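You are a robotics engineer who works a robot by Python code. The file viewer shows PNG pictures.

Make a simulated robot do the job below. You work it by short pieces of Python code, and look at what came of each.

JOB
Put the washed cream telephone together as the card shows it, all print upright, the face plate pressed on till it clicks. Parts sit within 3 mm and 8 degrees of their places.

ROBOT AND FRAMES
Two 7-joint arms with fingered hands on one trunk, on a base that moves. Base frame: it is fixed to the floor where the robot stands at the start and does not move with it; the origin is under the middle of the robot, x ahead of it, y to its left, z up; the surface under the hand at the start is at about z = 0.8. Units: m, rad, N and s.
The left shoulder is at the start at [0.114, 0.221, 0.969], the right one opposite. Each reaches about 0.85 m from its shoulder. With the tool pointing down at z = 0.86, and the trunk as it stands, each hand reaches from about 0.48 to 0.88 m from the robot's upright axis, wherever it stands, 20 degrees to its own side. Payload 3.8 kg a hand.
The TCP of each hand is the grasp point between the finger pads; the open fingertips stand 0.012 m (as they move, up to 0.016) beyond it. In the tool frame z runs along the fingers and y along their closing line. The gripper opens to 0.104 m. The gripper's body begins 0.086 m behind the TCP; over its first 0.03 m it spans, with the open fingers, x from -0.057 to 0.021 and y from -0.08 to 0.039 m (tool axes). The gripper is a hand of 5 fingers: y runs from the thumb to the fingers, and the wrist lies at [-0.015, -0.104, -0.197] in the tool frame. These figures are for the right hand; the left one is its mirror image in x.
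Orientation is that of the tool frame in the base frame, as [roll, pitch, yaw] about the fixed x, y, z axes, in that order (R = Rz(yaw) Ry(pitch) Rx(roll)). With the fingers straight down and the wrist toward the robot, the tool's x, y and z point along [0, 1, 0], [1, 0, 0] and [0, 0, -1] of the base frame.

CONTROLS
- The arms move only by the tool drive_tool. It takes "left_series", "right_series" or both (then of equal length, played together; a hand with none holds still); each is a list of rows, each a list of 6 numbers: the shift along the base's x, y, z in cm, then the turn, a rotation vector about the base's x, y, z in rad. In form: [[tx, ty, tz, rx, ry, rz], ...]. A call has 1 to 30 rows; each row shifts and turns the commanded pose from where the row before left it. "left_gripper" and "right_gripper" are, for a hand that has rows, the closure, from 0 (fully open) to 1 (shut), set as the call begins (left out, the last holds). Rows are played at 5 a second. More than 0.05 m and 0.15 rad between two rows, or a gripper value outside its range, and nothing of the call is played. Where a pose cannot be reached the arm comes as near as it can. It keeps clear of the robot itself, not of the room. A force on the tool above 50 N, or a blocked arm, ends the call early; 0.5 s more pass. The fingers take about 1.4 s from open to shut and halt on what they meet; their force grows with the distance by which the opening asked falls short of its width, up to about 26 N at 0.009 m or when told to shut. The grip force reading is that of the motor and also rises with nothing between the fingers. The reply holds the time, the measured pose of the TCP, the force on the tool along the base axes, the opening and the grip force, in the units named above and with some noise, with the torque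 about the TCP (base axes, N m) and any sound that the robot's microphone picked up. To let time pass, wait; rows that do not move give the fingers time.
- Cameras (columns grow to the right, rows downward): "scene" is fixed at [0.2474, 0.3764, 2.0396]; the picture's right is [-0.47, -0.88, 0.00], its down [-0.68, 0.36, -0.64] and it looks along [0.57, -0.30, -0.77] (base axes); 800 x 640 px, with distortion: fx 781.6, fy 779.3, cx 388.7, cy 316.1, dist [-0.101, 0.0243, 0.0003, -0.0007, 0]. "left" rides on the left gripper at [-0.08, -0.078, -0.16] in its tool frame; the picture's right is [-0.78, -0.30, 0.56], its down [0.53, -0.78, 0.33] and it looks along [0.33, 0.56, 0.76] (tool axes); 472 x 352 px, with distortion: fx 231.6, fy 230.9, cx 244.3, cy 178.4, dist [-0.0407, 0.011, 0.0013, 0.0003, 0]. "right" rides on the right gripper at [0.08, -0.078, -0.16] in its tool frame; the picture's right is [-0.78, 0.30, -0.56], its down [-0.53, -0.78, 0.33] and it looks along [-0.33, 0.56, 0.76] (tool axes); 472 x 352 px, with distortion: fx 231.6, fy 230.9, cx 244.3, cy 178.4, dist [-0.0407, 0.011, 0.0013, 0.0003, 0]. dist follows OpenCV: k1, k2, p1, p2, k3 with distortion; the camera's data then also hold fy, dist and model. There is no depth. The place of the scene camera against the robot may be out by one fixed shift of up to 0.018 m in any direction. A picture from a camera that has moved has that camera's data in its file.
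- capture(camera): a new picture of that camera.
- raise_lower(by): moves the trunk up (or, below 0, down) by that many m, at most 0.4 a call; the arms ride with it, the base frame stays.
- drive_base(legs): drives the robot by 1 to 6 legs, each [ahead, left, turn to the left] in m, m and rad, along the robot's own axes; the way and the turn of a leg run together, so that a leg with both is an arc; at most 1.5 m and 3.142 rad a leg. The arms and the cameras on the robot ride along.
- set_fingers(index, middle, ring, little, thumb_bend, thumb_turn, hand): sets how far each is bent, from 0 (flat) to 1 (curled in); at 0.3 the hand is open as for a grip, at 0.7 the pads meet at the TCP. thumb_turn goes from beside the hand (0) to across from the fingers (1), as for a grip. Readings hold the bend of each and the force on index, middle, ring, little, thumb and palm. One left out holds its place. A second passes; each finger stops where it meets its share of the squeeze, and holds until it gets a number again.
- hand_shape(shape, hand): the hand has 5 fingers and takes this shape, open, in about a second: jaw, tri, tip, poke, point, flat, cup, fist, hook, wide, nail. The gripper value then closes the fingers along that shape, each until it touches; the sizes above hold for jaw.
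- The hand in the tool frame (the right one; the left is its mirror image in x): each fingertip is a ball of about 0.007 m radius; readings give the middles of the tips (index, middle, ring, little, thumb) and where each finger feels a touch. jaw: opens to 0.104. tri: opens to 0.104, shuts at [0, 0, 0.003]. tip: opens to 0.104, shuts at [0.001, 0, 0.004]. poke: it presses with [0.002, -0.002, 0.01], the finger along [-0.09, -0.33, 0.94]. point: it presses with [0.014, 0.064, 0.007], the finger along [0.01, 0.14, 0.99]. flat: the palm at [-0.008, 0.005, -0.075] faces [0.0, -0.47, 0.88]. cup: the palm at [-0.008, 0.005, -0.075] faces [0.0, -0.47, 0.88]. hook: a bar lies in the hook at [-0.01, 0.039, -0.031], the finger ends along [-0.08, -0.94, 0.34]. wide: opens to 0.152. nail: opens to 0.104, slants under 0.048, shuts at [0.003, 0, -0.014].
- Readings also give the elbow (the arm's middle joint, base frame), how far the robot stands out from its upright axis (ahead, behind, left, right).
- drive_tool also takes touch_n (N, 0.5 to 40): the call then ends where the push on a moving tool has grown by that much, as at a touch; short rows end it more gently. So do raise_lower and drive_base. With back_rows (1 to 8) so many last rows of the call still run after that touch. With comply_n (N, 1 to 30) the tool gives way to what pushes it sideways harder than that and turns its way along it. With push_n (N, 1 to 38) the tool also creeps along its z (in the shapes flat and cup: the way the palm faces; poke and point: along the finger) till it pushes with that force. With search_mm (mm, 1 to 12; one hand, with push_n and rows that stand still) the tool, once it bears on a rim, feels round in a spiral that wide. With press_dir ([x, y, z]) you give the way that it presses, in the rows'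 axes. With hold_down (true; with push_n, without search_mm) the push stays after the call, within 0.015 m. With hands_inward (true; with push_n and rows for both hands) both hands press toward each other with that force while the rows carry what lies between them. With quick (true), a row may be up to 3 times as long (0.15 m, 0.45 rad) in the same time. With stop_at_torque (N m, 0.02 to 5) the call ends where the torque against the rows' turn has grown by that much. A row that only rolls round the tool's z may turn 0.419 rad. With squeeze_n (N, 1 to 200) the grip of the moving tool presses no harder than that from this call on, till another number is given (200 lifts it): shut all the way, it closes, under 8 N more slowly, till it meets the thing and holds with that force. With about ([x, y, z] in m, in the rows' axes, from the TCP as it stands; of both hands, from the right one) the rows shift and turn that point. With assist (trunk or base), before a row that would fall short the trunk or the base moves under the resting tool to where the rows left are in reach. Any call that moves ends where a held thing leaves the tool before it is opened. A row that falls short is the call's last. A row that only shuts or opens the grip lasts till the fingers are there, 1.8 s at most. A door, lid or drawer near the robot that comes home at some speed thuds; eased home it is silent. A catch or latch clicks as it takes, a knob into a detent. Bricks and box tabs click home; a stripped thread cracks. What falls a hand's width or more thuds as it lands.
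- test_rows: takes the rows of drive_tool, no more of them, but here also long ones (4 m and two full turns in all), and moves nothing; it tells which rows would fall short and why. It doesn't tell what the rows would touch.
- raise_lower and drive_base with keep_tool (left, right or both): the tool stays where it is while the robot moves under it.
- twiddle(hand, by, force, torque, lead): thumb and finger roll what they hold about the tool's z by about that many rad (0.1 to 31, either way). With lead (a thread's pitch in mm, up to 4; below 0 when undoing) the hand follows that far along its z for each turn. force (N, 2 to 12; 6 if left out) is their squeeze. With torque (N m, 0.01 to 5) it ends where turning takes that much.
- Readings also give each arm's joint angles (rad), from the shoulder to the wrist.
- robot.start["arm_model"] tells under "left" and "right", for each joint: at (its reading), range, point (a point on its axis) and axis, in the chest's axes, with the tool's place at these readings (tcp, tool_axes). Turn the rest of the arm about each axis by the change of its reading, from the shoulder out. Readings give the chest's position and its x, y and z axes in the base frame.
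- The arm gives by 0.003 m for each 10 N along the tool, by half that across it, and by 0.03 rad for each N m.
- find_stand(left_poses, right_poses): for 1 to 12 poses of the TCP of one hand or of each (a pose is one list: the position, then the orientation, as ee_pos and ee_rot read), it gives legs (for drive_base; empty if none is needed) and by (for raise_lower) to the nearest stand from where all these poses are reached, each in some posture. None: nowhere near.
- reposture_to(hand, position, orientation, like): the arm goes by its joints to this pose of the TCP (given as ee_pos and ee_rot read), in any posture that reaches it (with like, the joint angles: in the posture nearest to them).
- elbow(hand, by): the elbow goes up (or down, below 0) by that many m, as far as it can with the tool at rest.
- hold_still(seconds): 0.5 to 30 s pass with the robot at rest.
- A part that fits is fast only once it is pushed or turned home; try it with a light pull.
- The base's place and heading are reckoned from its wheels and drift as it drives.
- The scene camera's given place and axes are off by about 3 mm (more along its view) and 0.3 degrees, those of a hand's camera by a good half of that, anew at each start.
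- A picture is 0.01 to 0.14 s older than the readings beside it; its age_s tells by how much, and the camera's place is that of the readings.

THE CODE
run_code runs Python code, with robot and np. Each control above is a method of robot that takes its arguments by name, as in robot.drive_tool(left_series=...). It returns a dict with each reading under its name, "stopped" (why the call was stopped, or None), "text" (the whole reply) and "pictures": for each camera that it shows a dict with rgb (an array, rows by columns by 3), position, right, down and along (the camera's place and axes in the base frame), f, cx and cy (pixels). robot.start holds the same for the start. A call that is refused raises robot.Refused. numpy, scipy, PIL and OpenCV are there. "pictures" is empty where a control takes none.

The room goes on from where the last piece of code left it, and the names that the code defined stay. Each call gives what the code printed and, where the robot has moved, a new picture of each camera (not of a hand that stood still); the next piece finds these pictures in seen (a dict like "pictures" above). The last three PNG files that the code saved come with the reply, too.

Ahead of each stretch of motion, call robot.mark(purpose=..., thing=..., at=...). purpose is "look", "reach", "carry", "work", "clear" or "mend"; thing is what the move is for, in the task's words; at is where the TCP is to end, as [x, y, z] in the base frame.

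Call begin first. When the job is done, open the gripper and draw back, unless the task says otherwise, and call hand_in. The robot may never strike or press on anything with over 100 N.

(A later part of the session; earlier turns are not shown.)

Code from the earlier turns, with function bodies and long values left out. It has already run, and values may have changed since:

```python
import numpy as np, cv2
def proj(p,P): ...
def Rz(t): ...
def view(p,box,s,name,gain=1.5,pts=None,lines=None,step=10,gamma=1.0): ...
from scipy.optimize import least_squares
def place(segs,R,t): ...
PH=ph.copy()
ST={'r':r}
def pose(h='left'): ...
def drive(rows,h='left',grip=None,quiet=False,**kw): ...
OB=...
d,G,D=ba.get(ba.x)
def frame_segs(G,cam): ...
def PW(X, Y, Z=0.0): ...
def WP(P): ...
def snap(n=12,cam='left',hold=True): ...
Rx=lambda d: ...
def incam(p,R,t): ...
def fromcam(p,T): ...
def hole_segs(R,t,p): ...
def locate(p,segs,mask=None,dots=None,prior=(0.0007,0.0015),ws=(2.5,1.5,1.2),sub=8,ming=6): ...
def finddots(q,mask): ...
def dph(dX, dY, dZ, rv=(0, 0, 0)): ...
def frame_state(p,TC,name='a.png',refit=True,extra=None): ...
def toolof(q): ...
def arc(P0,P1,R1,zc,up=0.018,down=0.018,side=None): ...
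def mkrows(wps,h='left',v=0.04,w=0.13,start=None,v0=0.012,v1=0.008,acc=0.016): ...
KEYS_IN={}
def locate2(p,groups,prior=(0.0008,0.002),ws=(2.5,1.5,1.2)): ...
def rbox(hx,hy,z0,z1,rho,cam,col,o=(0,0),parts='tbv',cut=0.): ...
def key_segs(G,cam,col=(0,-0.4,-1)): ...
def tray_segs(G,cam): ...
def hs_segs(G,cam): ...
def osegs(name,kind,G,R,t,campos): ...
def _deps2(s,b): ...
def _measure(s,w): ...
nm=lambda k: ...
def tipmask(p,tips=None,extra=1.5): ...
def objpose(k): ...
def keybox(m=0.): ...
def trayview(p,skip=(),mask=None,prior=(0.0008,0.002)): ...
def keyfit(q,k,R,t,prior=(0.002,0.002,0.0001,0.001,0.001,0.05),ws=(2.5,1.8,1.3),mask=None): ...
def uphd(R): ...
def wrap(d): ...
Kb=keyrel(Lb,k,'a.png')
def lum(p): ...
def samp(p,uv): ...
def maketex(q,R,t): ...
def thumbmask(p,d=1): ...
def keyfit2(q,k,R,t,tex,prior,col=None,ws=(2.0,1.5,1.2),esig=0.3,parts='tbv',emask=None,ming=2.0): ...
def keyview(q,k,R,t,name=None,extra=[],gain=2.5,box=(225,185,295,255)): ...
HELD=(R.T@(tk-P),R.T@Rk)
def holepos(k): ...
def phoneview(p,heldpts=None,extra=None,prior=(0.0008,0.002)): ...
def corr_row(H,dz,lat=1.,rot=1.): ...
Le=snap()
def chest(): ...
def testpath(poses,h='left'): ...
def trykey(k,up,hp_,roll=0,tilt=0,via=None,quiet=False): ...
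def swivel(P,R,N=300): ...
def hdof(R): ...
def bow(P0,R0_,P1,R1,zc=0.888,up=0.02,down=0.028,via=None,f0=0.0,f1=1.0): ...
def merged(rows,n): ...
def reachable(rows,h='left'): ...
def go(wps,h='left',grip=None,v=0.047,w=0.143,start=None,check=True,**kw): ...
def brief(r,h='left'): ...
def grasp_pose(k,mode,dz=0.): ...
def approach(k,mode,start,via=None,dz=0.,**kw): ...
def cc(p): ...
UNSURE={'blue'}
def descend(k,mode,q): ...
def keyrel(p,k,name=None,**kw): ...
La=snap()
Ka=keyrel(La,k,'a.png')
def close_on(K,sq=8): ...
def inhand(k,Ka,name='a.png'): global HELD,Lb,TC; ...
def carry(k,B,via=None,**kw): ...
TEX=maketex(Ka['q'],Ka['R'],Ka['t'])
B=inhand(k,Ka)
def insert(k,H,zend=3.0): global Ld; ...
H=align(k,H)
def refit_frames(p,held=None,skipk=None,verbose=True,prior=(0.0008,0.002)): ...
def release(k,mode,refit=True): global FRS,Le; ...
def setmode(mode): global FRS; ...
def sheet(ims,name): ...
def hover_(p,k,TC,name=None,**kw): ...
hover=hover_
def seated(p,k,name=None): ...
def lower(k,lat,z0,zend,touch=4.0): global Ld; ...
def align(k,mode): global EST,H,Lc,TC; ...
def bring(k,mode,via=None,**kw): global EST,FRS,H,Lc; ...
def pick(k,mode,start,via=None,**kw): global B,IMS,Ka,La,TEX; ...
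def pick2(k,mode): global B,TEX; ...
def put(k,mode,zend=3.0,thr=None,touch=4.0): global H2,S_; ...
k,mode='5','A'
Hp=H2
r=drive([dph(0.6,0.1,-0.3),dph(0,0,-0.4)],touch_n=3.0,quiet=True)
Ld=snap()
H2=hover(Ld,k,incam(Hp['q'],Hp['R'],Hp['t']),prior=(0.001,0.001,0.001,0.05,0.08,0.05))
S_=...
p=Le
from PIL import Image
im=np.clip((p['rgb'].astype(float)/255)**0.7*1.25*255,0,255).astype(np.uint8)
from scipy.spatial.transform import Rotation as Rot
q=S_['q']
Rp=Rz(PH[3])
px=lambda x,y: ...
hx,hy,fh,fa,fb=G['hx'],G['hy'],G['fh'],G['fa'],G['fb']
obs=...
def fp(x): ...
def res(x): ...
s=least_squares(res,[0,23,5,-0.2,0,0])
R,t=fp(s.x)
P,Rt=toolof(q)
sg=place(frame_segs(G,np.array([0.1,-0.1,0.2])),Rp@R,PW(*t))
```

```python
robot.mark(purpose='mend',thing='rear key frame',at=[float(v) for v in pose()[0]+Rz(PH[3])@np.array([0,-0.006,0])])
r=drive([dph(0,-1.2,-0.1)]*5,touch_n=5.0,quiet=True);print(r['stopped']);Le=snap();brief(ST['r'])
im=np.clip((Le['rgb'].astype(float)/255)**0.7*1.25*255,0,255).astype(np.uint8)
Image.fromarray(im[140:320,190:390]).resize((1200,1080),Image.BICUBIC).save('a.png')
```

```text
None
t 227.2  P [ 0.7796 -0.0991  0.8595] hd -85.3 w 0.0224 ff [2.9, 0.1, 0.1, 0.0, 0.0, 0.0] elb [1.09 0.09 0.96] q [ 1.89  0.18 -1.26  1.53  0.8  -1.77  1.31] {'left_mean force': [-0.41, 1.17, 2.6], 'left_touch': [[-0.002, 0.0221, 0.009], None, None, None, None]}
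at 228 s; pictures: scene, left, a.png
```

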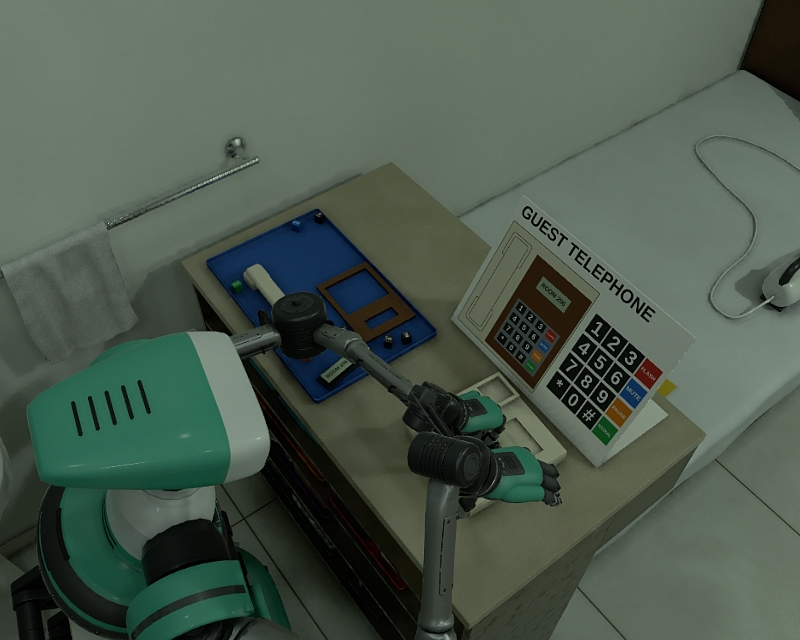

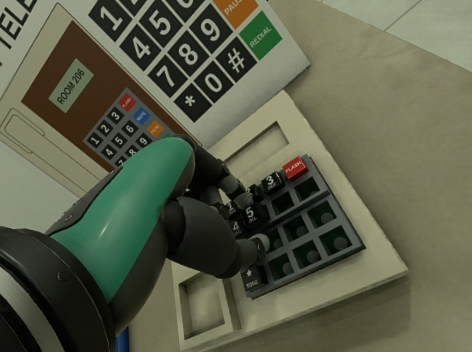

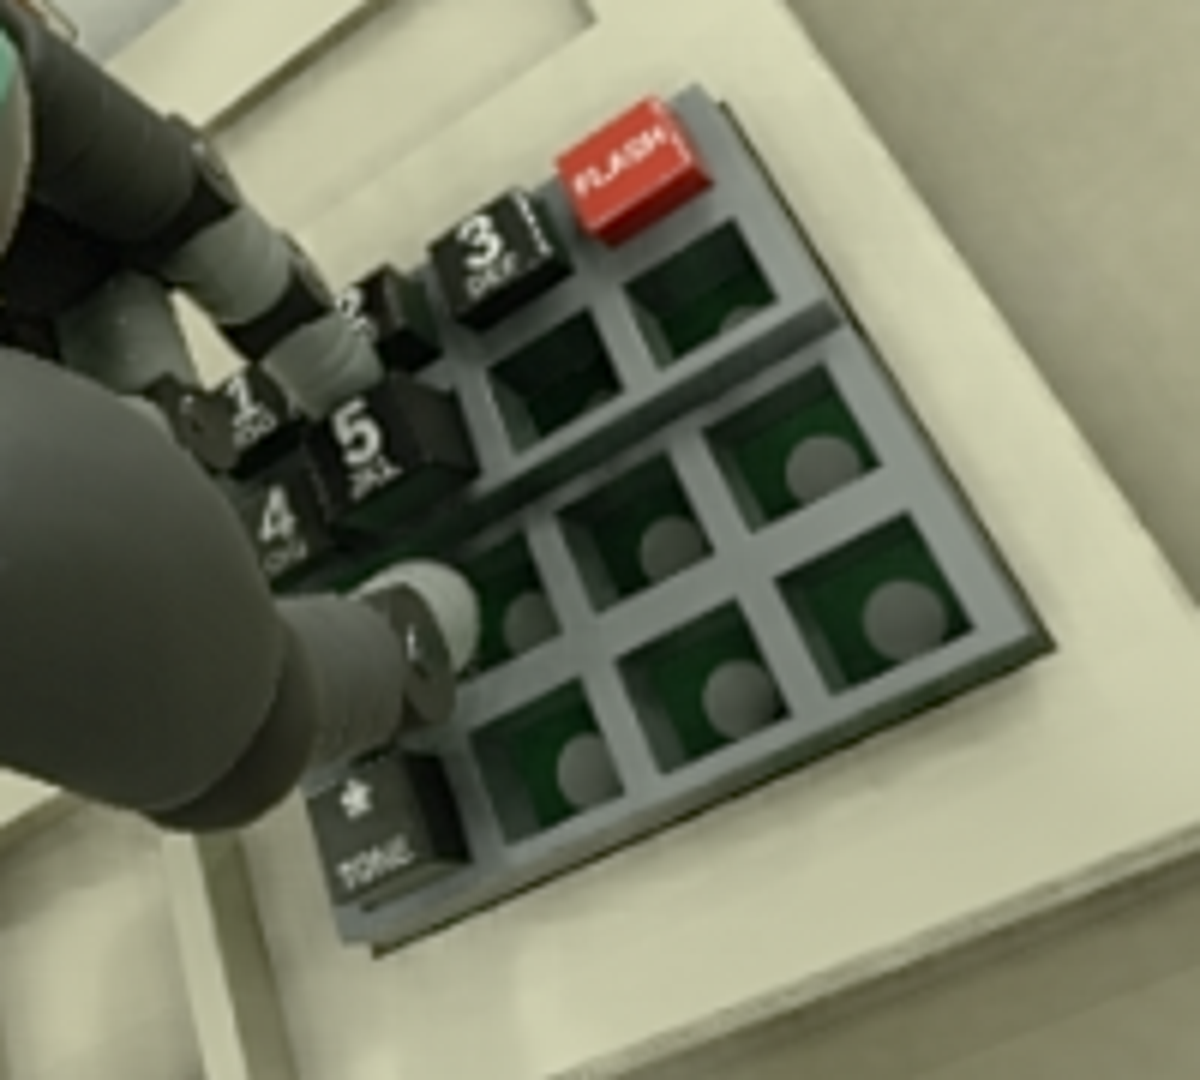

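```python
r=drive([dph(0,-1.0,0.2),dph(0,-1.0,0.6),dph(0,-0.6,1.2),dph(0,0,1.5),dph(0,0,1.5)],touch_n=5.0,quiet=True);print(r['stopped']);Le=snap();brief(ST['r'])
im=np.clip((Le['rgb'].astype(float)/255)**0.7*1.25*255,0,255).astype(np.uint8)
Image.fromarray(im[140:320,190:390]).resize((1200,1080),Image.BICUBIC).save('a.png')
new=refit_frames(Le,skipk='5');S_=seated(Le,'5')
```

```text
None
t 233.0  P [ 0.7802 -0.0974  0.8628] hd -85.2 w 0.0221 ff [0.0, 0.0, 0.0, 0.0, 0.0, 0.1] elb [1.09 0.09 0.97] q [ 1.94  0.2  -1.31  1.54  0.86 -1.74  1.34] {'left_mean force': [0.08, -0.21, 0.25]}
frames [([-0.24, 23.11, 0.0], np.float64(-0.08)), ([-0.38, -21.13, 0.0], np.float64(-0.22))] [30, 29, 20, 73]
seat: cam {'n': [30, 28, 93], 'med': [0.09, 0.17, 0.1], 'x': array([ 0.4,  0.1,  0. ,  0.5,  0.6, -0.8])} ncc 0.979 off [ 0.41  0.37 -0.12]
at 233 s; pictures: scene, left, a.png
```

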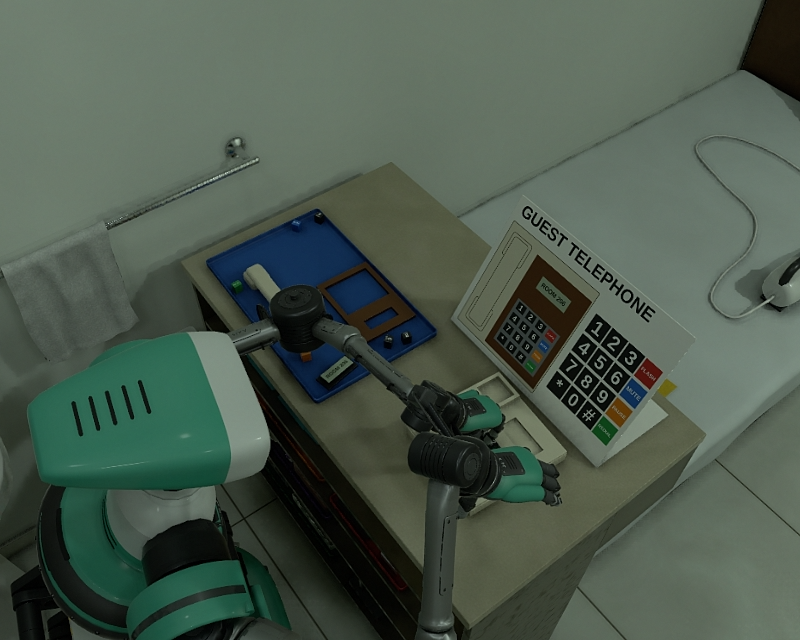

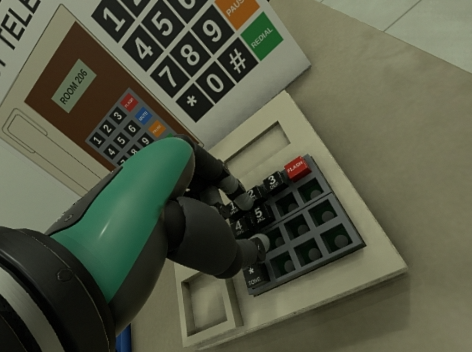

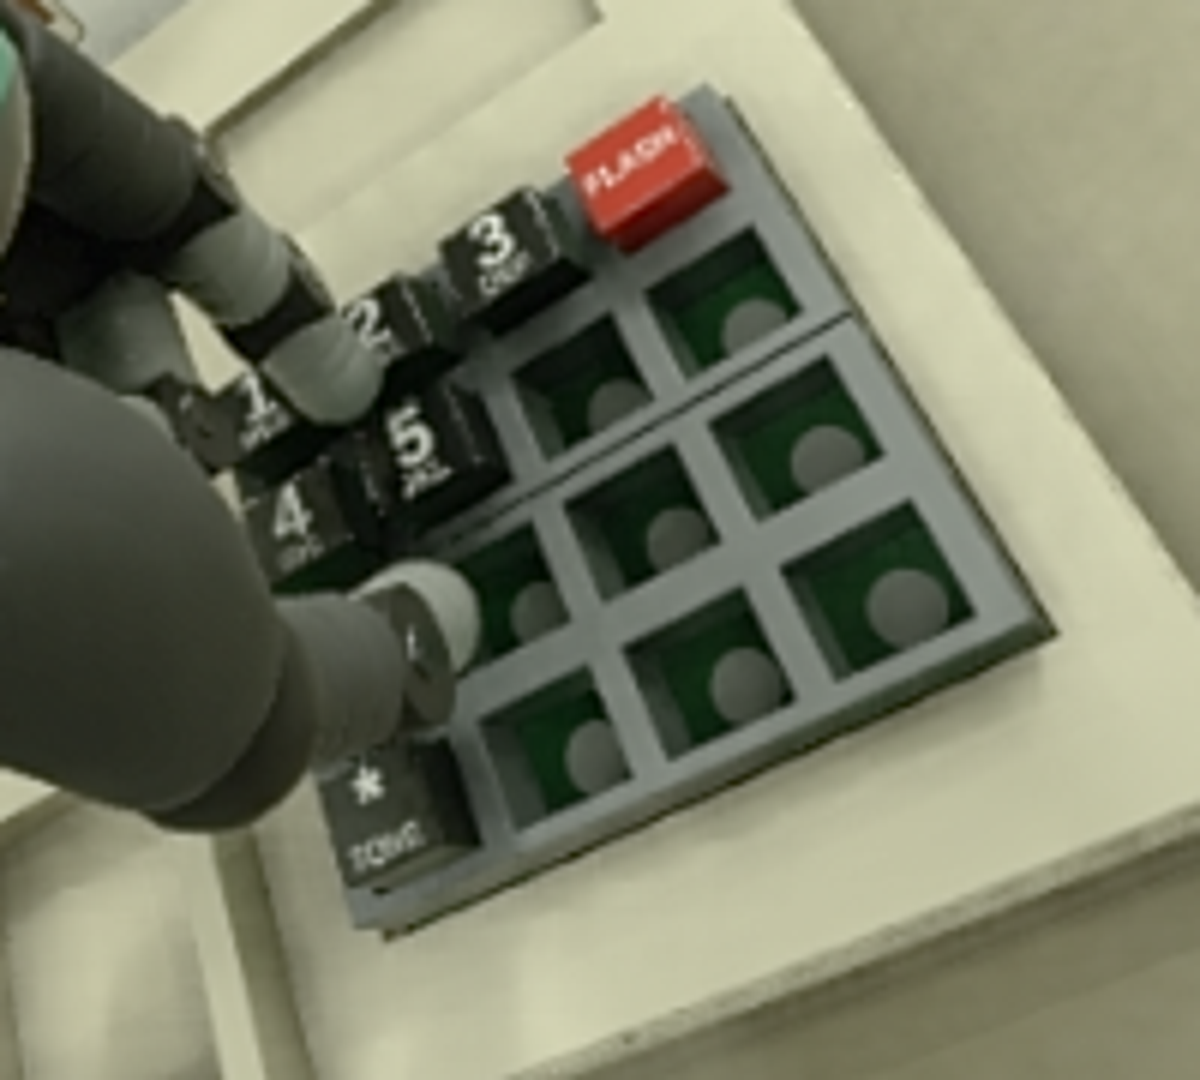

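```python
KEYS_IN['5']=holepos('5')[0]
def pick2(k,mode,want=1.7):
    global TEX,B,Kb
    TEX=maketex(Ka['q'],Ka['R'],Ka['t']);OB[k][1:]=[Ka['t'][0],Ka['t'][1],uphd(Ka['R'])]
    Pg,Rg=grasp_pose(k,mode);zoff=Ka['P'][2]-La['tool'][0][2];Pg[2]=G['zf']+G['kh']+(want+0.3)/1000
    go([(Pg+[0,0,0.009],Rg),(Pg,Rg)],start=(Ka['P'],Ka['Rt']),v=0.012,check=False,quiet=True)
    z1=ST['r']['left_ee_pos'][2]+0.5*zoff
    p=snap(n=6,hold=False);qb=trayview(p,skip=[k],prior=(0.0005,0.0013))
    Rk,tk,inf=keyfit2(qb,k,Ka['R'],Ka['t'],TEX,(0.002,0.002,0.002,0.003,0.003,0.003));P,R=toolof(qb)
    t1=(z1-G['zf']-G['kh'])*1000;t2=(R.T@(tk+Rk[:,2]*G['kh']-P))[2]*1000;t3=(P[2]-G['zf']-G['kh'])*1000;top=0.25*t1+0.25*t2+0.5*t3
    print('top before closing: reading %.2f key fit %.2f cam %.2f'%(t1,t2,t3),inf['ncc'])
    if top>want+0.6 or top<want-0.8: drive([[0,0,float(np.clip(want-top,-2.5,2))/10,0,0,0]],quiet=True)
    drive([[0]*6]*2,grip=1.0,squeeze_n=8,quiet=True)
    B=inhand(k,Ka,None);IMS.append(B['im']);B['top']=(HELD[0]+HELD[1][:,2]*G['kh'])[2]*1000
    if not B['ok'] or B['top']>2.6: sheet(IMS,'a.png');raise RuntimeError('grip doubtful')
def clearance(H):
    P,R=toolof(H['q']);tip=np.array(ST['r']['left_fingertips'][0]);return WP(P+R@np.r_[tip[0],0.016,0.0041])[2]-7.3-G['kh']*1000
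k,mode='6','A'
pick(k,mode,toolof(S_['q']))
bring(k,mode);print('index clear by',clearance(H),'key z',H['e'][2])
sheet(IMS,'a.png')
```

```text
t 235.6  P [ 1.0861 -0.0802  0.8473] hd -132.6 w 0.0221 ff [0.0, 0.0, 0.0, 0.0, 0.0, 0.0] elb [1.35 0.26 0.95] q [ 1.57  1.28 -0.94  1.92  1.61 -1.15 -0.07] 
6 cam {'n': [85, 23, 23], 'med': [0.14, 0.21, 0.14], 'x': array([ 0.5,  0.2,  0.3,  0.5, -0.7,  1. ])} tool [ 1.0856 -0.0791  0.8468] key [ 1.0839 -0.0793] -133.1 n 21 0.13 | grip point in tool [-1.   -0.04 22.52] dyaw -0.5
top before closing: reading 2.31 key fit 3.34 cam 2.63 0.991
t 239.5  P [ 1.0835 -0.0781  0.8272] hd -133.2 w 0.0099 ff [8.0, 0.0, 0.0, 0.0, 8.0, 0.0] elb [1.35 0.26 0.94] q [ 1.53  1.29 -0.96  1.93  1.58 -1.11 -0.07] {'left_mean force': [0.22, -0.19, -0.26], 'left_touch': [[-0.0006, 0.0066, 0.0041], None, None, None, [-0.0003, -0.0077, 0.0027]]}
held {'n': 14, 'med': 0.04, 'ncc': np.float64(0.968), 'd': array([ 0.23, -0.78, -0.05]), 'rot': array([-0.4, -0.3, -1.1])} bottom in tool [ 0.7  -2.42 23.45] top [ 0.9  -1.12  1.61]
t 242.6  P [ 0.7547 -0.1059  0.8661] hd -84.6 w 0.0096 ff [7.3, 0.0, 0.0, 0.0, 7.4, 0.0] elb [1.06 0.09 0.98] q [ 1.94  0.11 -1.31  1.44  0.82 -1.72  1.35] {'left_touch': [[-0.0013, 0.0072, 0.0033], None, None, None, [-0.0002, -0.0078, 0.0031]]}
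frames [([-0.14, 23.07, 0.0], np.float64(-0.03)), ([-0.28, -21.15, 0.0], np.float64(-0.23))] [25, 28, 10, 63]
hover: cam [25, 28, 73] [0.07, 0.11, 0.06] ncc 0.974 moved [ 0.37 -0.   -0.08] [-0.1  0.1  0.1] | off hole [ 0.17 -1.38 15.14] tilt [-0.2 -0.2 -0. ] (as held [-0.18 -1.35 15.22] )
hover: cam [25, 29, 76] [0.05, 0.12, 0.06] ncc 0.974 moved [ 0.38  0.   -0.08] [-0.   0.1  0.1] | off hole [ 0.86  0.01 14.69] tilt [-0.2 -0.2 -0. ] (as held [ 0.51  0.02 14.77] )
index clear by 5.943310002845646 key z 14.731019602827523
at 244 s; pictures: scene, left, a.png
```

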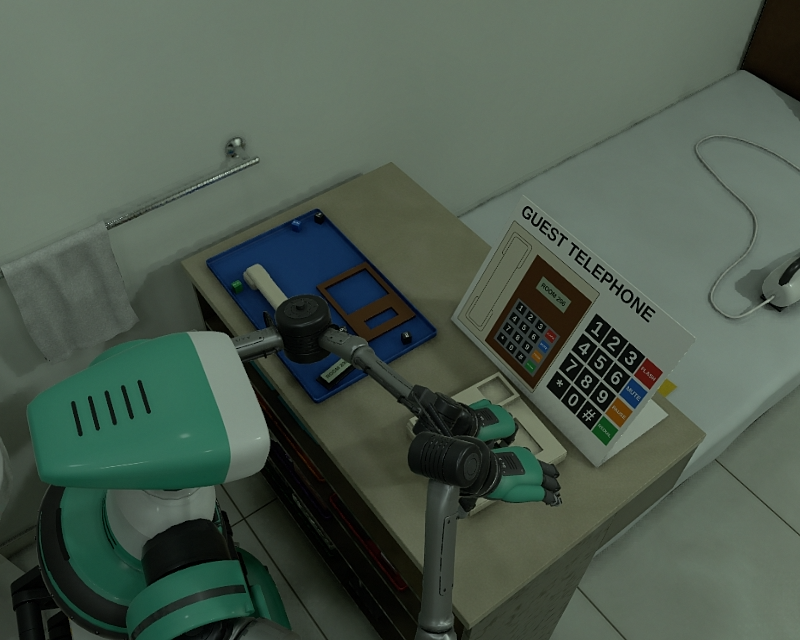

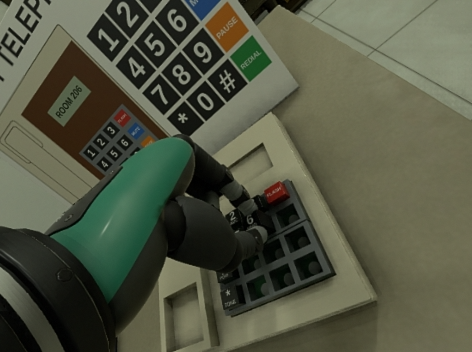

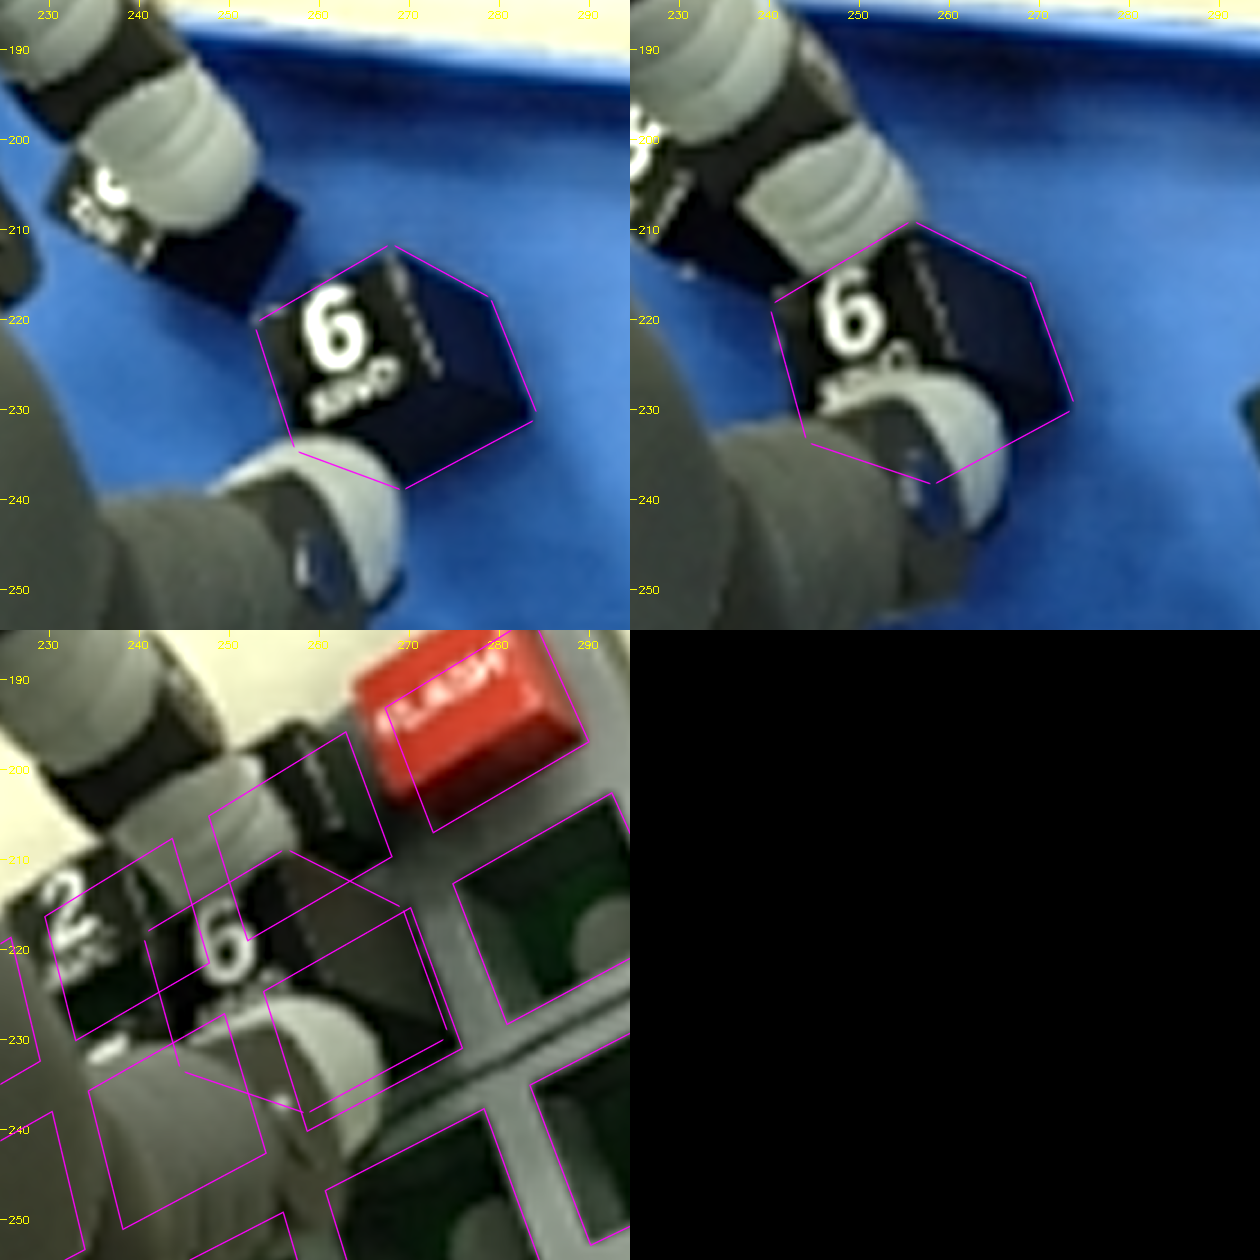

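```python
def lower(k,lat,z0,zend,touch=4.0):
    global Ld
    zm=max(10.8,zend);n1=max(1,int(round((z0-zm)/0.9)));s1=(z0-zm)/n1;rest=max(0,zm-zend);n2=int(np.ceil(rest/1.7))
    rows=[dph(lat[0],lat[1],-s1*0.5),dph(0,0,-s1*0.5)]+[dph(0,0,-s1)]*(n1-1)+[dph(0,0,-rest/max(n2,1))]*n2
    r=drive(rows,touch_n=touch,quiet=True);Ld=snap();print(r['stopped'] and r['stopped'][:60]);brief(ST['r']);return r
def release_semi(k,mode):
    global Le
    robot.mark(purpose='clear',thing=nm(k),at=[float(v) for v in pose()[0]+[0,0,0.03]])
    drive([dph(0,0,0.7),dph(0,0,2.0),dph(0,0,2.5)],grip=0.795 if mode=='A' else 0.77,quiet=True)
    Le=snap();brief(ST['r']);refit_frames(Le,skipk=k)
    S_=seated(Le,k);KEYS_IN[k]=holepos(k)[0];return S_
def put_semi(k,mode,clr=1.1,touch=2.5):
    global H2,S_
    b=0.5*np.mean(EST,0)+0.5*H['e'] if len(EST)>1 else H['e']*[0.7,0.7,1]
    zend=max(9.3,H['e'][2]-clearance(H)+clr);print('zend',round(zend,2))
    lower(k,-b[:2]*(0.8 if len(EST)>1 else 1),b[2],zend,touch);Hp=H
    for it in range(3):
        H2=hover(Ld,k,incam(Hp['q'],Hp['R'],Hp['t']),prior=(0.001,0.001,0.001,0.05,0.08,0.05));c=clearance(H2);print('index clear by',round(c,2))
        if H2['e'][2]<11.1 and np.abs(H2['rv']).max()<4.5: break
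        if it==2 or np.abs(H2['rv']).max()>4: IMS.append(H2['im']);sheet(IMS,'a.png');raise RuntimeError('not in')
        Hp=H2;F=np.array(ST['r']['left_mean force'])
        if F[2]<0.8: drive([dph(-0.5*H2['e'][0],-0.5*H2['e'][1],-min(H2['e'][2]-zend,c-clr)/2),dph(0,0,-min(H2['e'][2]-zend,c-clr)/2)],touch_n=touch,quiet=True);globals()['Ld']=snap();brief(ST['r'])
        else: drive([dph(-0.7*H2['e'][0],-0.7*H2['e'][1],0.9)],quiet=True);lower(k,(0,0),H2['e'][2]+0.5,zend,touch)
    if c<0.5: drive([dph(0,0,1.0-c)],quiet=True)
    S_=release_semi(k,mode);IMS.append(S_['im']);sheet(IMS,'a.png')
put_semi(k,mode)
```

```text
zend 9.89
None
t 246.2  P [ 0.7534 -0.107   0.8585] hd -84.6 w 0.0102 ff [8.0, 0.1, 0.0, 0.1, 8.1, 0.0] elb [1.07 0.09 0.97] q [ 1.93  0.11 -1.32  1.44  0.81 -1.71  1.35] {'left_mean force': [0.26, -0.02, -0.28], 'left_touch': [[-0.0009, 0.0066, 0.0032], None, None, None, [-0.0016, -0.0079, 0.0027]]}
hover: cam [24, 29, 72] [0.07, 0.13, 0.07] ncc 0.974 moved [ 0.01 -0.01 -0.1 ] [-0.8 -0.2  1.3] | off hole [ 0.21 -0.24  9.06] tilt [-1.  -0.4  1.3] (as held [0.14 0.04 9.15] )
index clear by 0.42
t 249.0  P [ 0.7513 -0.1084  0.8634] hd -84.6 w 0.0206 ff [0.0, 0.0, 0.0, 0.1, 0.0, 0.1] elb [1.06 0.09 0.97] q [ 1.94  0.1  -1.31  1.42  0.81 -1.71  1.34] {'left_mean force': [0.07, 0.29, 0.01]}
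frames [([0.12, 22.43, 0.0], np.float64(-0.01)), ([-0.35, -21.63, 0.0], np.float64(-0.13))] [23, 29, 10, 61]
seat: cam {'n': [23, 26, 71], 'med': [0.15, 0.12, 0.08], 'x': array([-0.2, -0.4,  0. ,  0.8,  0.4,  0.5])} ncc 0.986 off [ 0.14  0.09 -1.15]
at 249 s; pictures: scene, left, a.png
```

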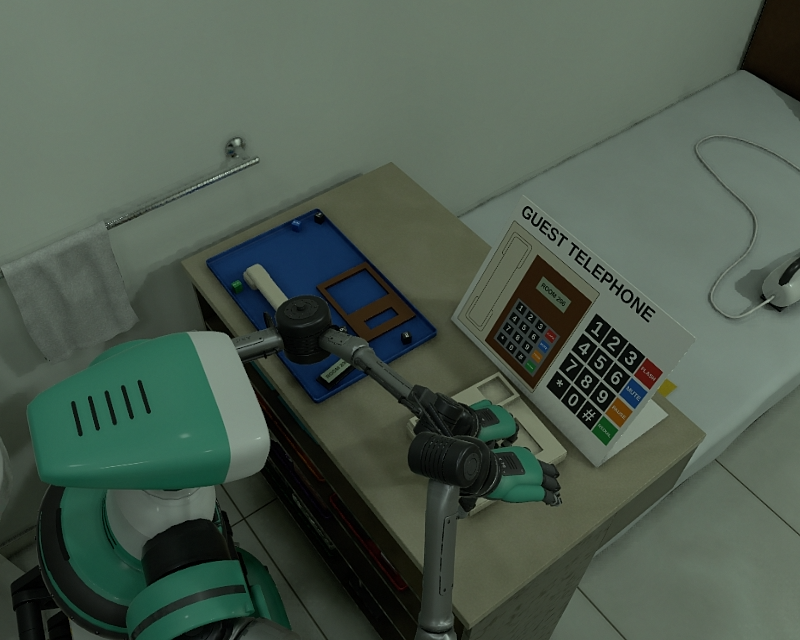

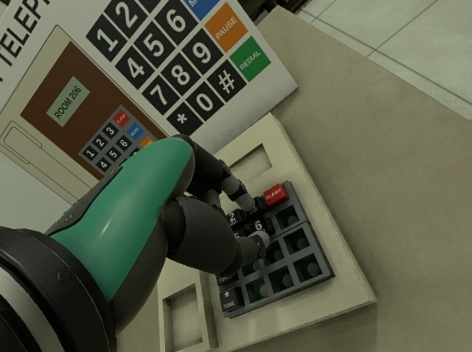

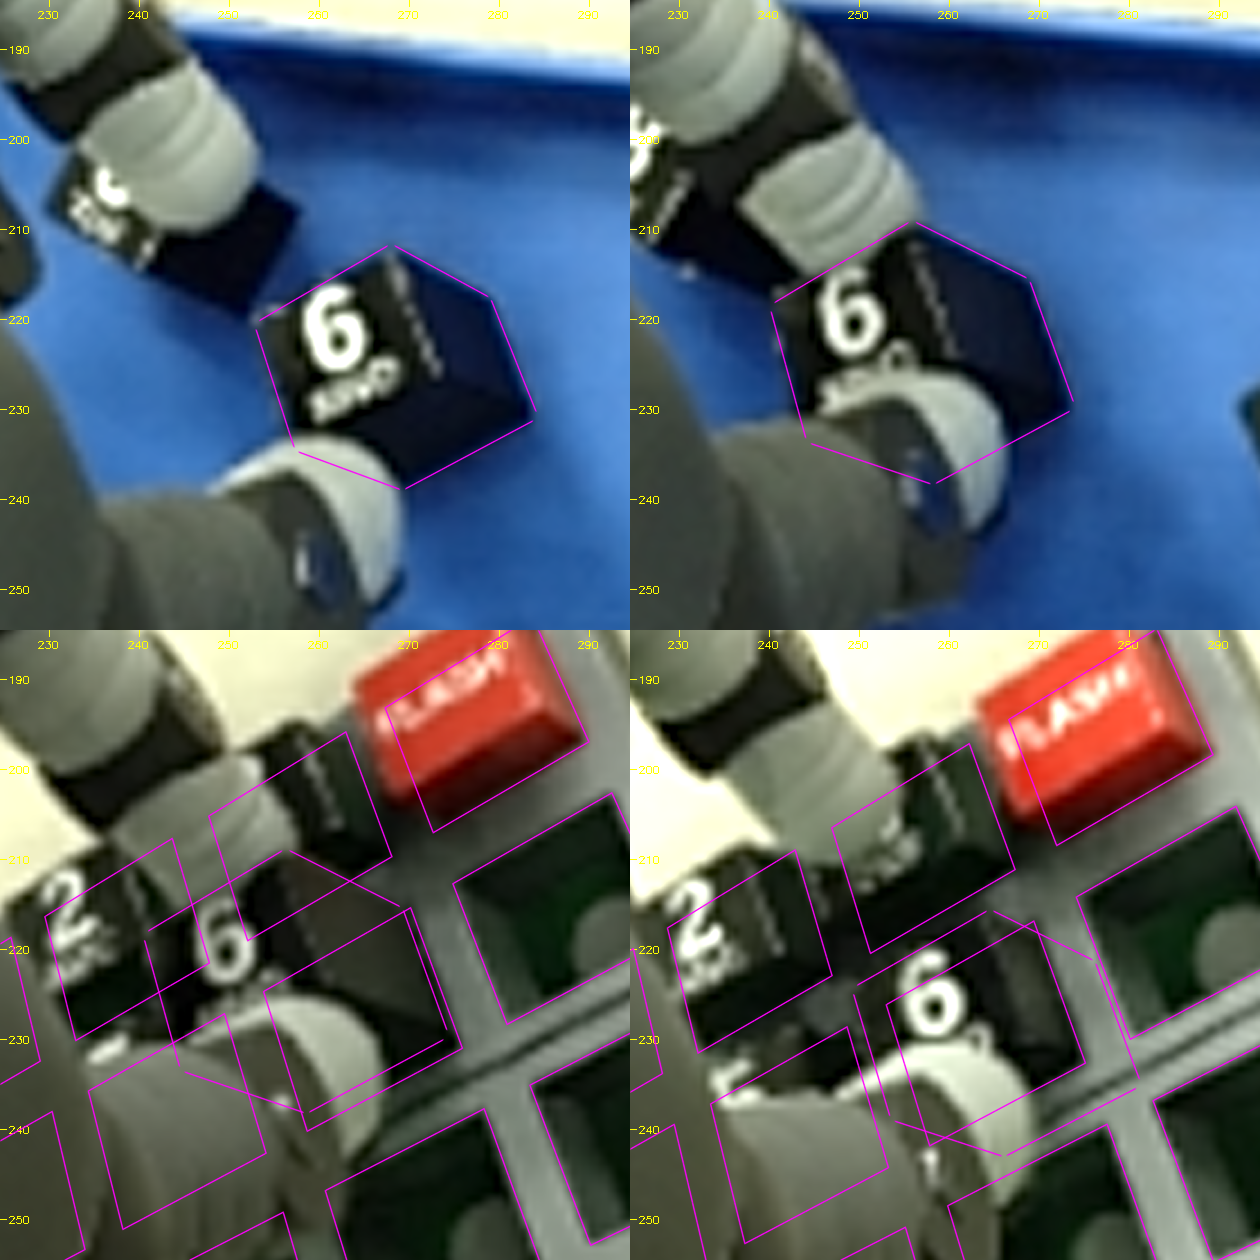

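```python
def pick1(k,mode,start,via=None,**kw):
    global La,Ka,IMS
    approach(k,mode,start,via=via,dz=0.017,**kw)
    La=snap();Ka=keyrel(La,k,prior=(0.002,0.002,0.0001,0.001,0.001,0.1 if k in UNSURE else 0.03));IMS=[Ka['im']]
    sheet(IMS,'a.png')
k,mode='blue','A'
pick1(k,mode,toolof(S_['q']))
```

```text
t 253.7  P [ 1.4717 -0.0458  0.8449] hd -50.4 w 0.0224 ff [0.0, 0.1, 0.1, 0.0, 0.0, 0.0] elb [1.38 0.38 0.98] q [ 1.64  1.72 -1.1   1.62  1.17 -1.19  0.74] 
blue cam {'n': [0, 5, 6], 'med': [None, 0.16, 0.13], 'x': array([ 0. , -0.4, -0. , -0.6, -0. ,  0.2])} tool [ 1.4723 -0.0465  0.8459] key [ 1.4727 -0.0474] -52.9 n 13 0.08 | grip point in tool [-0.34 -0.15 21.56] dyaw -2.6
at 254 s; pictures: scene, left, a.png
```

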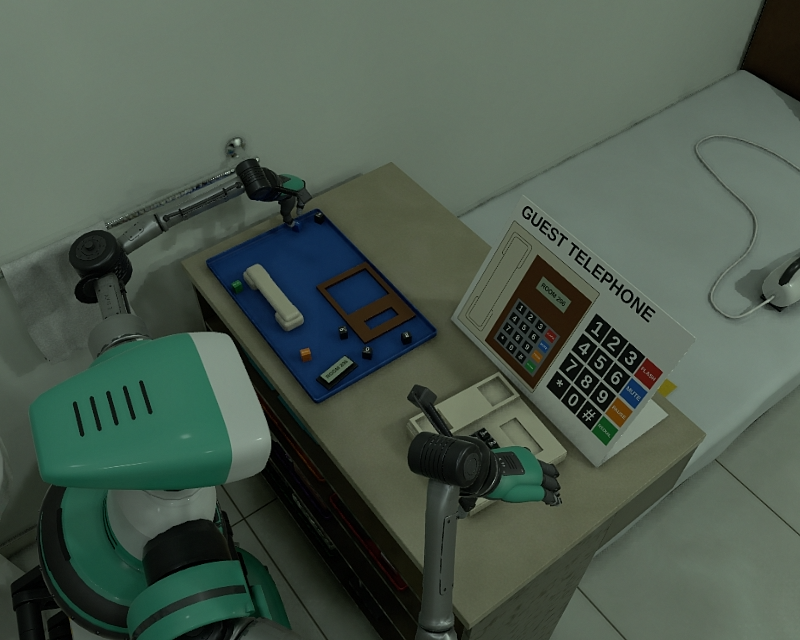

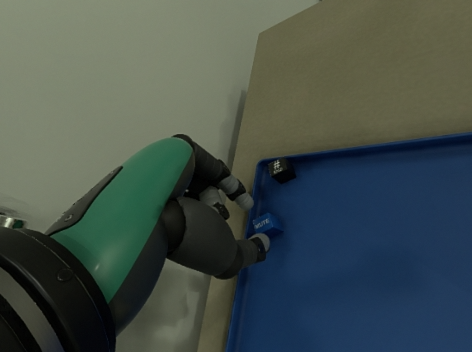

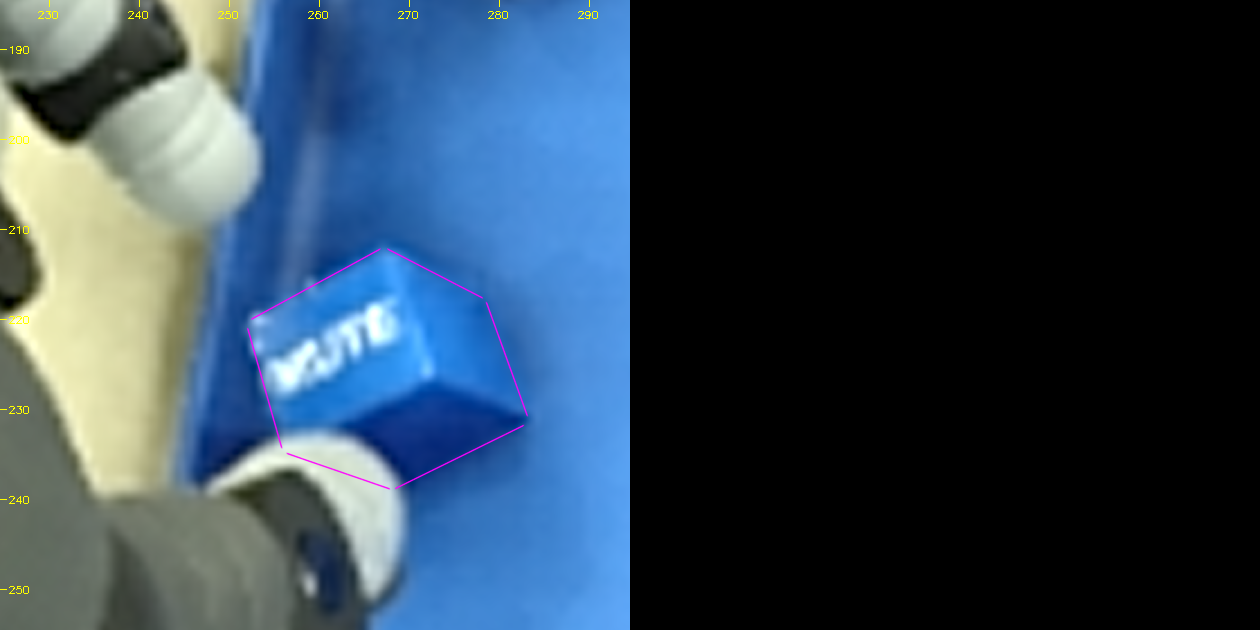

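```python
Rk,tk,inf=keyfit(Ka['q'],'#',*objpose('#'));print('#',tk,uphd(Rk),inf)
_=view(Ka['q'],(260,148,310,192),14,'b.png',gain=3.0)
pick2(k,mode)
bring(k,mode)
put_semi(k,mode,clr=1.3)
```

```text
# [ 1.4734 -0.1033  0.8045] -59.77555009468683 {'n': 16, 'med': 0.11, 'x': array([ 0.    ,  0.0001, -0.    ,  0.    , -0.    ,  0.0111]), 'sd': array([0.0002, 0.0001, 0.0001, 0.001 , 0.001 , 0.0278])}
top before closing: reading 3.64 key fit 3.79 cam 2.75 0.956
t 257.6  P [ 1.4725 -0.0486  0.8264] hd -52.9 w 0.011 ff [7.3, 0.0, 0.1, 0.1, 7.3, 0.1] elb [1.38 0.38 0.99] q [ 1.61  1.74 -1.14  1.63  1.2  -1.1   0.71] {'left_mean force': [0.0, -0.32, -0.01], 'left_touch': [[-0.0013, 0.0056, 0.0038], None, None, None, [-0.0002, -0.0093, 0.0028]]}
held {'n': 12, 'med': 0.05, 'ncc': np.float64(0.95), 'd': array([ 0.07, -1.03, -0.06]), 'rot': array([ 1.5, -0.8, -1.8])} bottom in tool [-0.28 -2.18 22.58] top [-0.01 -1.57  0.7 ]
t 262.3  P [ 0.7313 -0.1069  0.866 ] hd -83.7 w 0.0102 ff [6.7, 0.0, 0.0, 0.1, 6.7, 0.0] elb [1.04 0.1  0.99] q [ 2.    0.02 -1.37  1.3   0.9  -1.69  1.36] {'left_touch': [[-0.0011, 0.0073, 0.0041], None, None, None, [-0.0017, -0.0085, 0.003]]}
frames [([0.11, 23.07, 0.0], np.float64(0.07)), ([-0.35, -21.64, 0.0], np.float64(-0.07))] [19, 21, 2, 50]
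hover: cam [19, 21, 52] [0.04, 0.12, 0.06] ncc 0.965 moved [0.18 0.19 0.01] [ 0.  -0.4  0.7] | off hole [-1.96 -1.28 16.  ] tilt [-0.  -0.3  0.7] (as held [-2.26 -1.47 15.99] )
hover: cam [16, 20, 50] [0.09, 0.09, 0.06] ncc 0.958 moved [ 0.02  0.03 -0.02] [-0.  -0.1  0.1] | off hole [ 0.17  0.46 14.22] tilt [-0.  -0.   0.1] (as held [ 0.11  0.44 14.24] )
zend 11.51
None
t 265.7  P [ 0.7295 -0.1108  0.8599] hd -83.7 w 0.0105 ff [7.4, 0.1, 0.1, 0.0, 7.4, 0.1] elb [1.04 0.1  0.99] q [ 2.    0.01 -1.37  1.29  0.89 -1.68  1.35] {'left_mean force': [-0.01, -0.27, -0.53], 'left_touch': [[-0.0011, 0.0062, 0.0041], None, None, None, [-0.0003, -0.0092, 0.0029]]}
hover: cam [16, 20, 49] [0.07, 0.1, 0.07] ncc 0.957 moved [ 0.02  0.06 -0.13] [-0.3 -0.7 -0.1] | off hole [ 0.74  1.08 11.82] tilt [-0.3 -0.7  0. ] (as held [ 0.48  1.1  11.95] )
index clear by 1.74
t 266.9  P [ 0.7299 -0.1103  0.8594] hd -83.7 w 0.0104 ff [7.4, 0.1, 0.1, 0.0, 7.4, 0.0] elb [1.04 0.1  0.99] q [ 2.    0.01 -1.37  1.29  0.89 -1.68  1.36] {'left_mean force': [0.2, -0.53, 0.06], 'left_touch': [[-0.0006, 0.0061, 0.0038], None, None, None, [-0.0011, -0.0098, 0.0039]]}
hover: cam [15, 20, 45] [0.07, 0.12, 0.07] ncc 0.953 moved [ 0.12 -0.01 -0.17] [-0.7 -0.1  1.1] | off hole [ 0.47  0.37 11.17] tilt [-1.  -0.8  1.1] (as held [ 0.32  0.6  11.33] )
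index clear by 1.25
t 268.0  P [ 0.7299 -0.1103  0.8594] hd -83.7 w 0.0104 ff [7.4, 0.0, 0.0, 0.0, 7.5, 0.1] elb [1.04 0.1  0.99] q [ 2.    0.01 -1.37  1.29  0.89 -1.68  1.36] {'left_mean force': [-0.05, -0.1, -0.02], 'left_touch': [[-0.0011, 0.0062, 0.0044], None, None, None, [-0.0005, -0.0099, 0.0036]]}
hover: cam [15, 20, 45] [0.07, 0.11, 0.06] ncc 0.953 moved [-0.02  0.02 -0.04] [0.  0.2 0.4] | off hole [ 0.44  0.34 11.14] tilt [-1.  -0.6  1.5] (as held [ 0.52  0.32 11.18] )
index clear by 1.26
Traceback (most recent call last):
  File "code81", line 5, in <module>
    put_semi(k,mode,clr=1.3)
    ~~~~~~~~^^^^^^^^^^^^^^^^
  File "code79", line 20, in put_semi
    if it==2 or np.abs(H2['rv']).max()>4: IMS.append(H2['im']);sheet(IMS,'a.png');raise RuntimeError('not in')
                                                                                  ^^^^^^^^^^^^^^^^^^^^^^^^^^^^
RuntimeError: not in
at 268 s; pictures: scene, left, b.png, a.png
```

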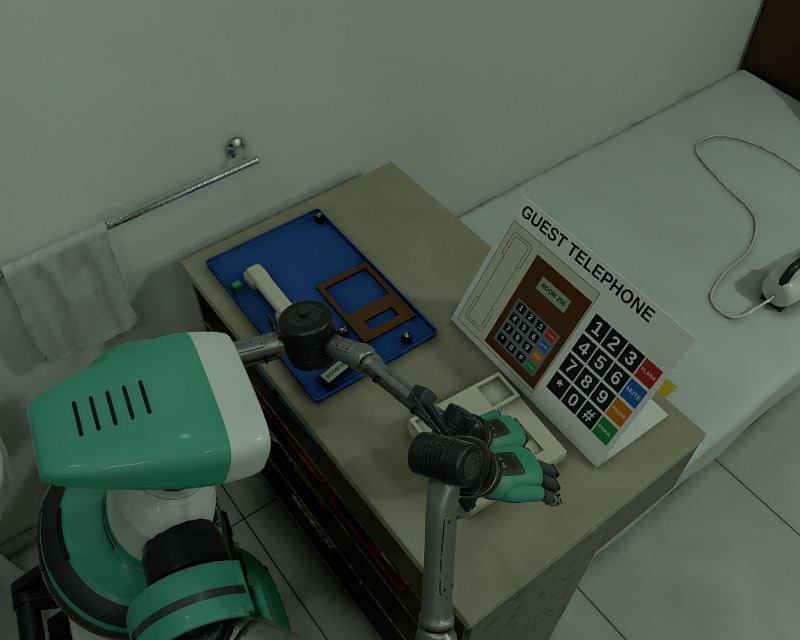

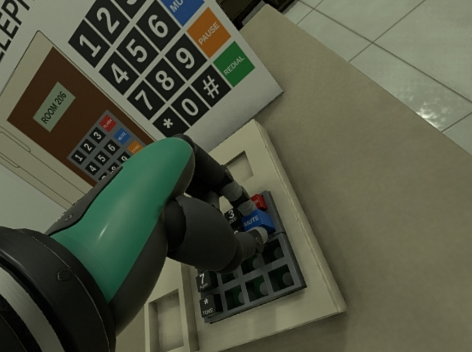

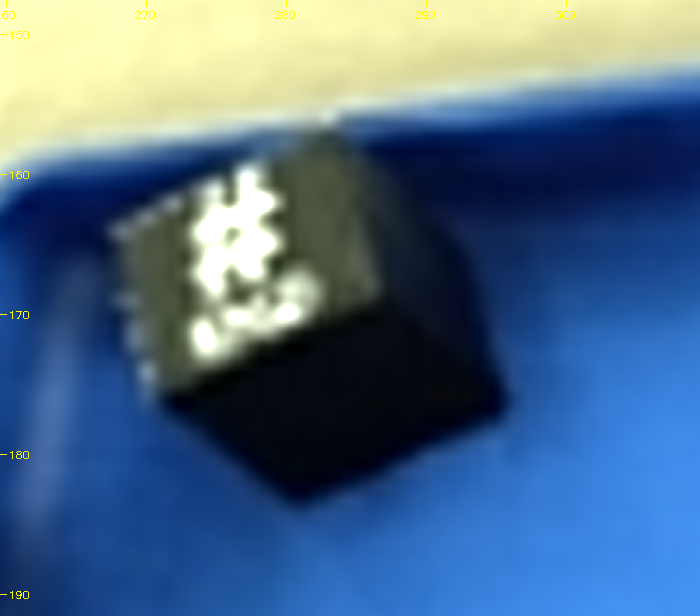

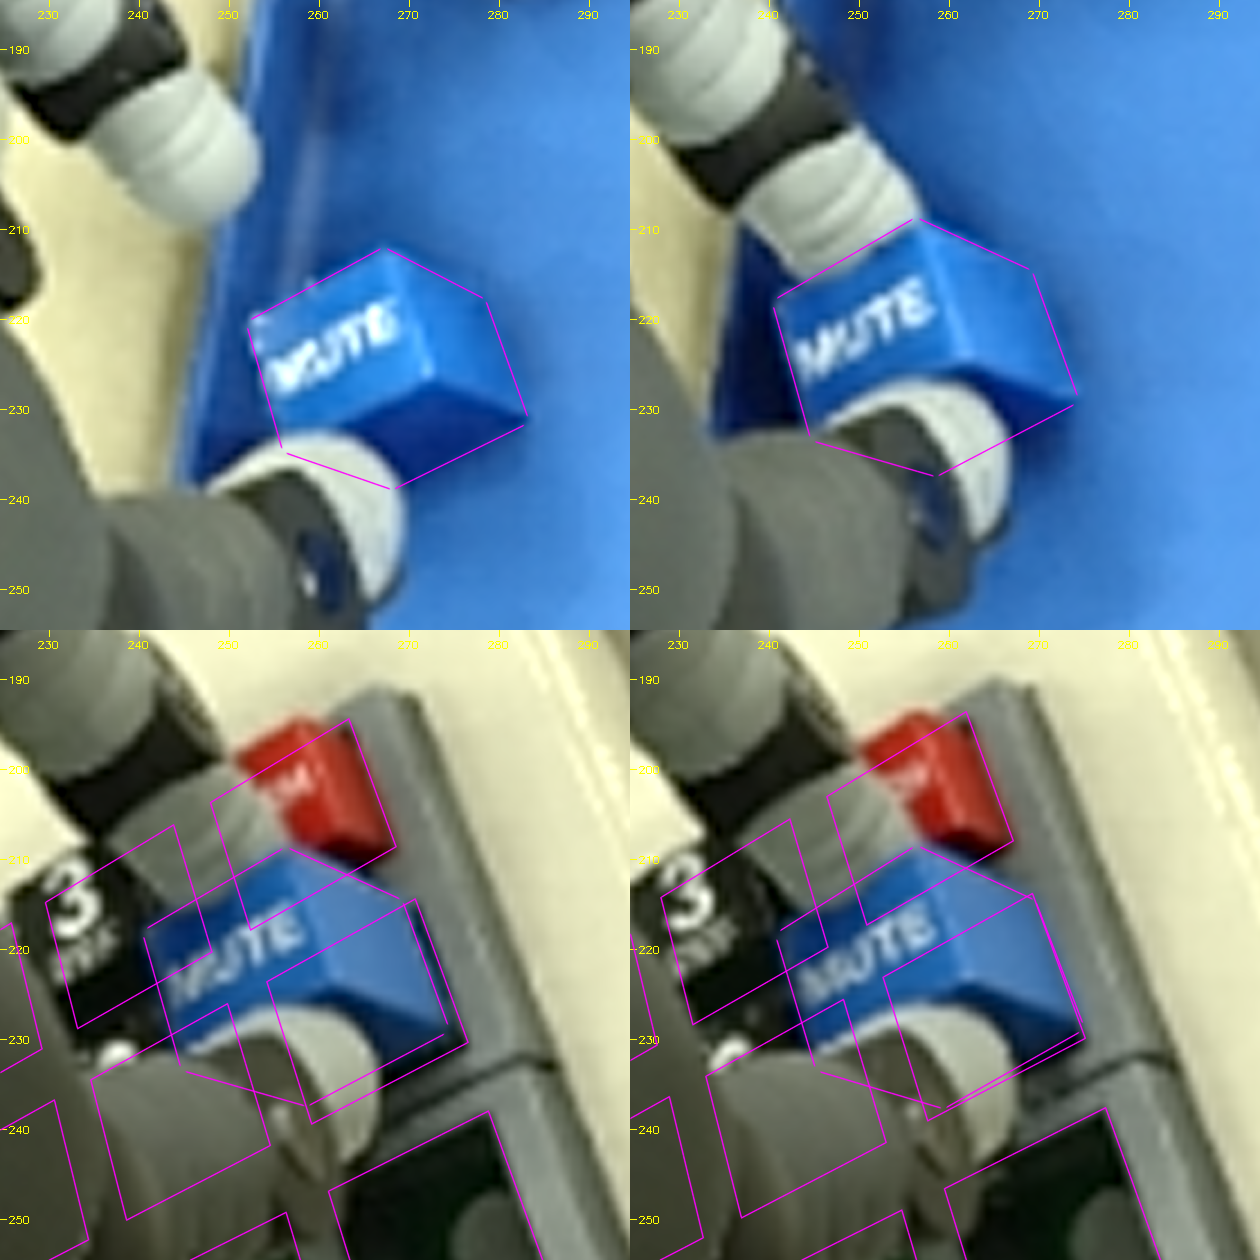

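```python
S_=release_semi(k,mode);sheet([S_['im']],'a.png')
```

```text
t 270.3  P [ 0.7301 -0.109   0.8648] hd -83.7 w 0.0196 ff [0.0, 0.0, 0.0, 0.0, 0.0, 0.0] elb [1.04 0.1  0.99] q [ 2.    0.01 -1.37  1.29  0.89 -1.69  1.35] {'left_mean force': [0.41, -0.15, 0.08]}
frames [([0.11, 23.07, 0.0], np.float64(0.07)), ([-0.36, -21.65, 0.0], np.float64(-0.13))] [17, 20, 0, 45]
seat: cam {'n': [17, 21, 45], 'med': [0.05, 0.09, 0.06], 'x': array([-0.1,  0.2, -0.1,  0.6,  0.2,  0.5])} ncc 0.96 off [-0.31 -0.32 -0.79]
at 270 s; pictures: scene, left, a.png
```

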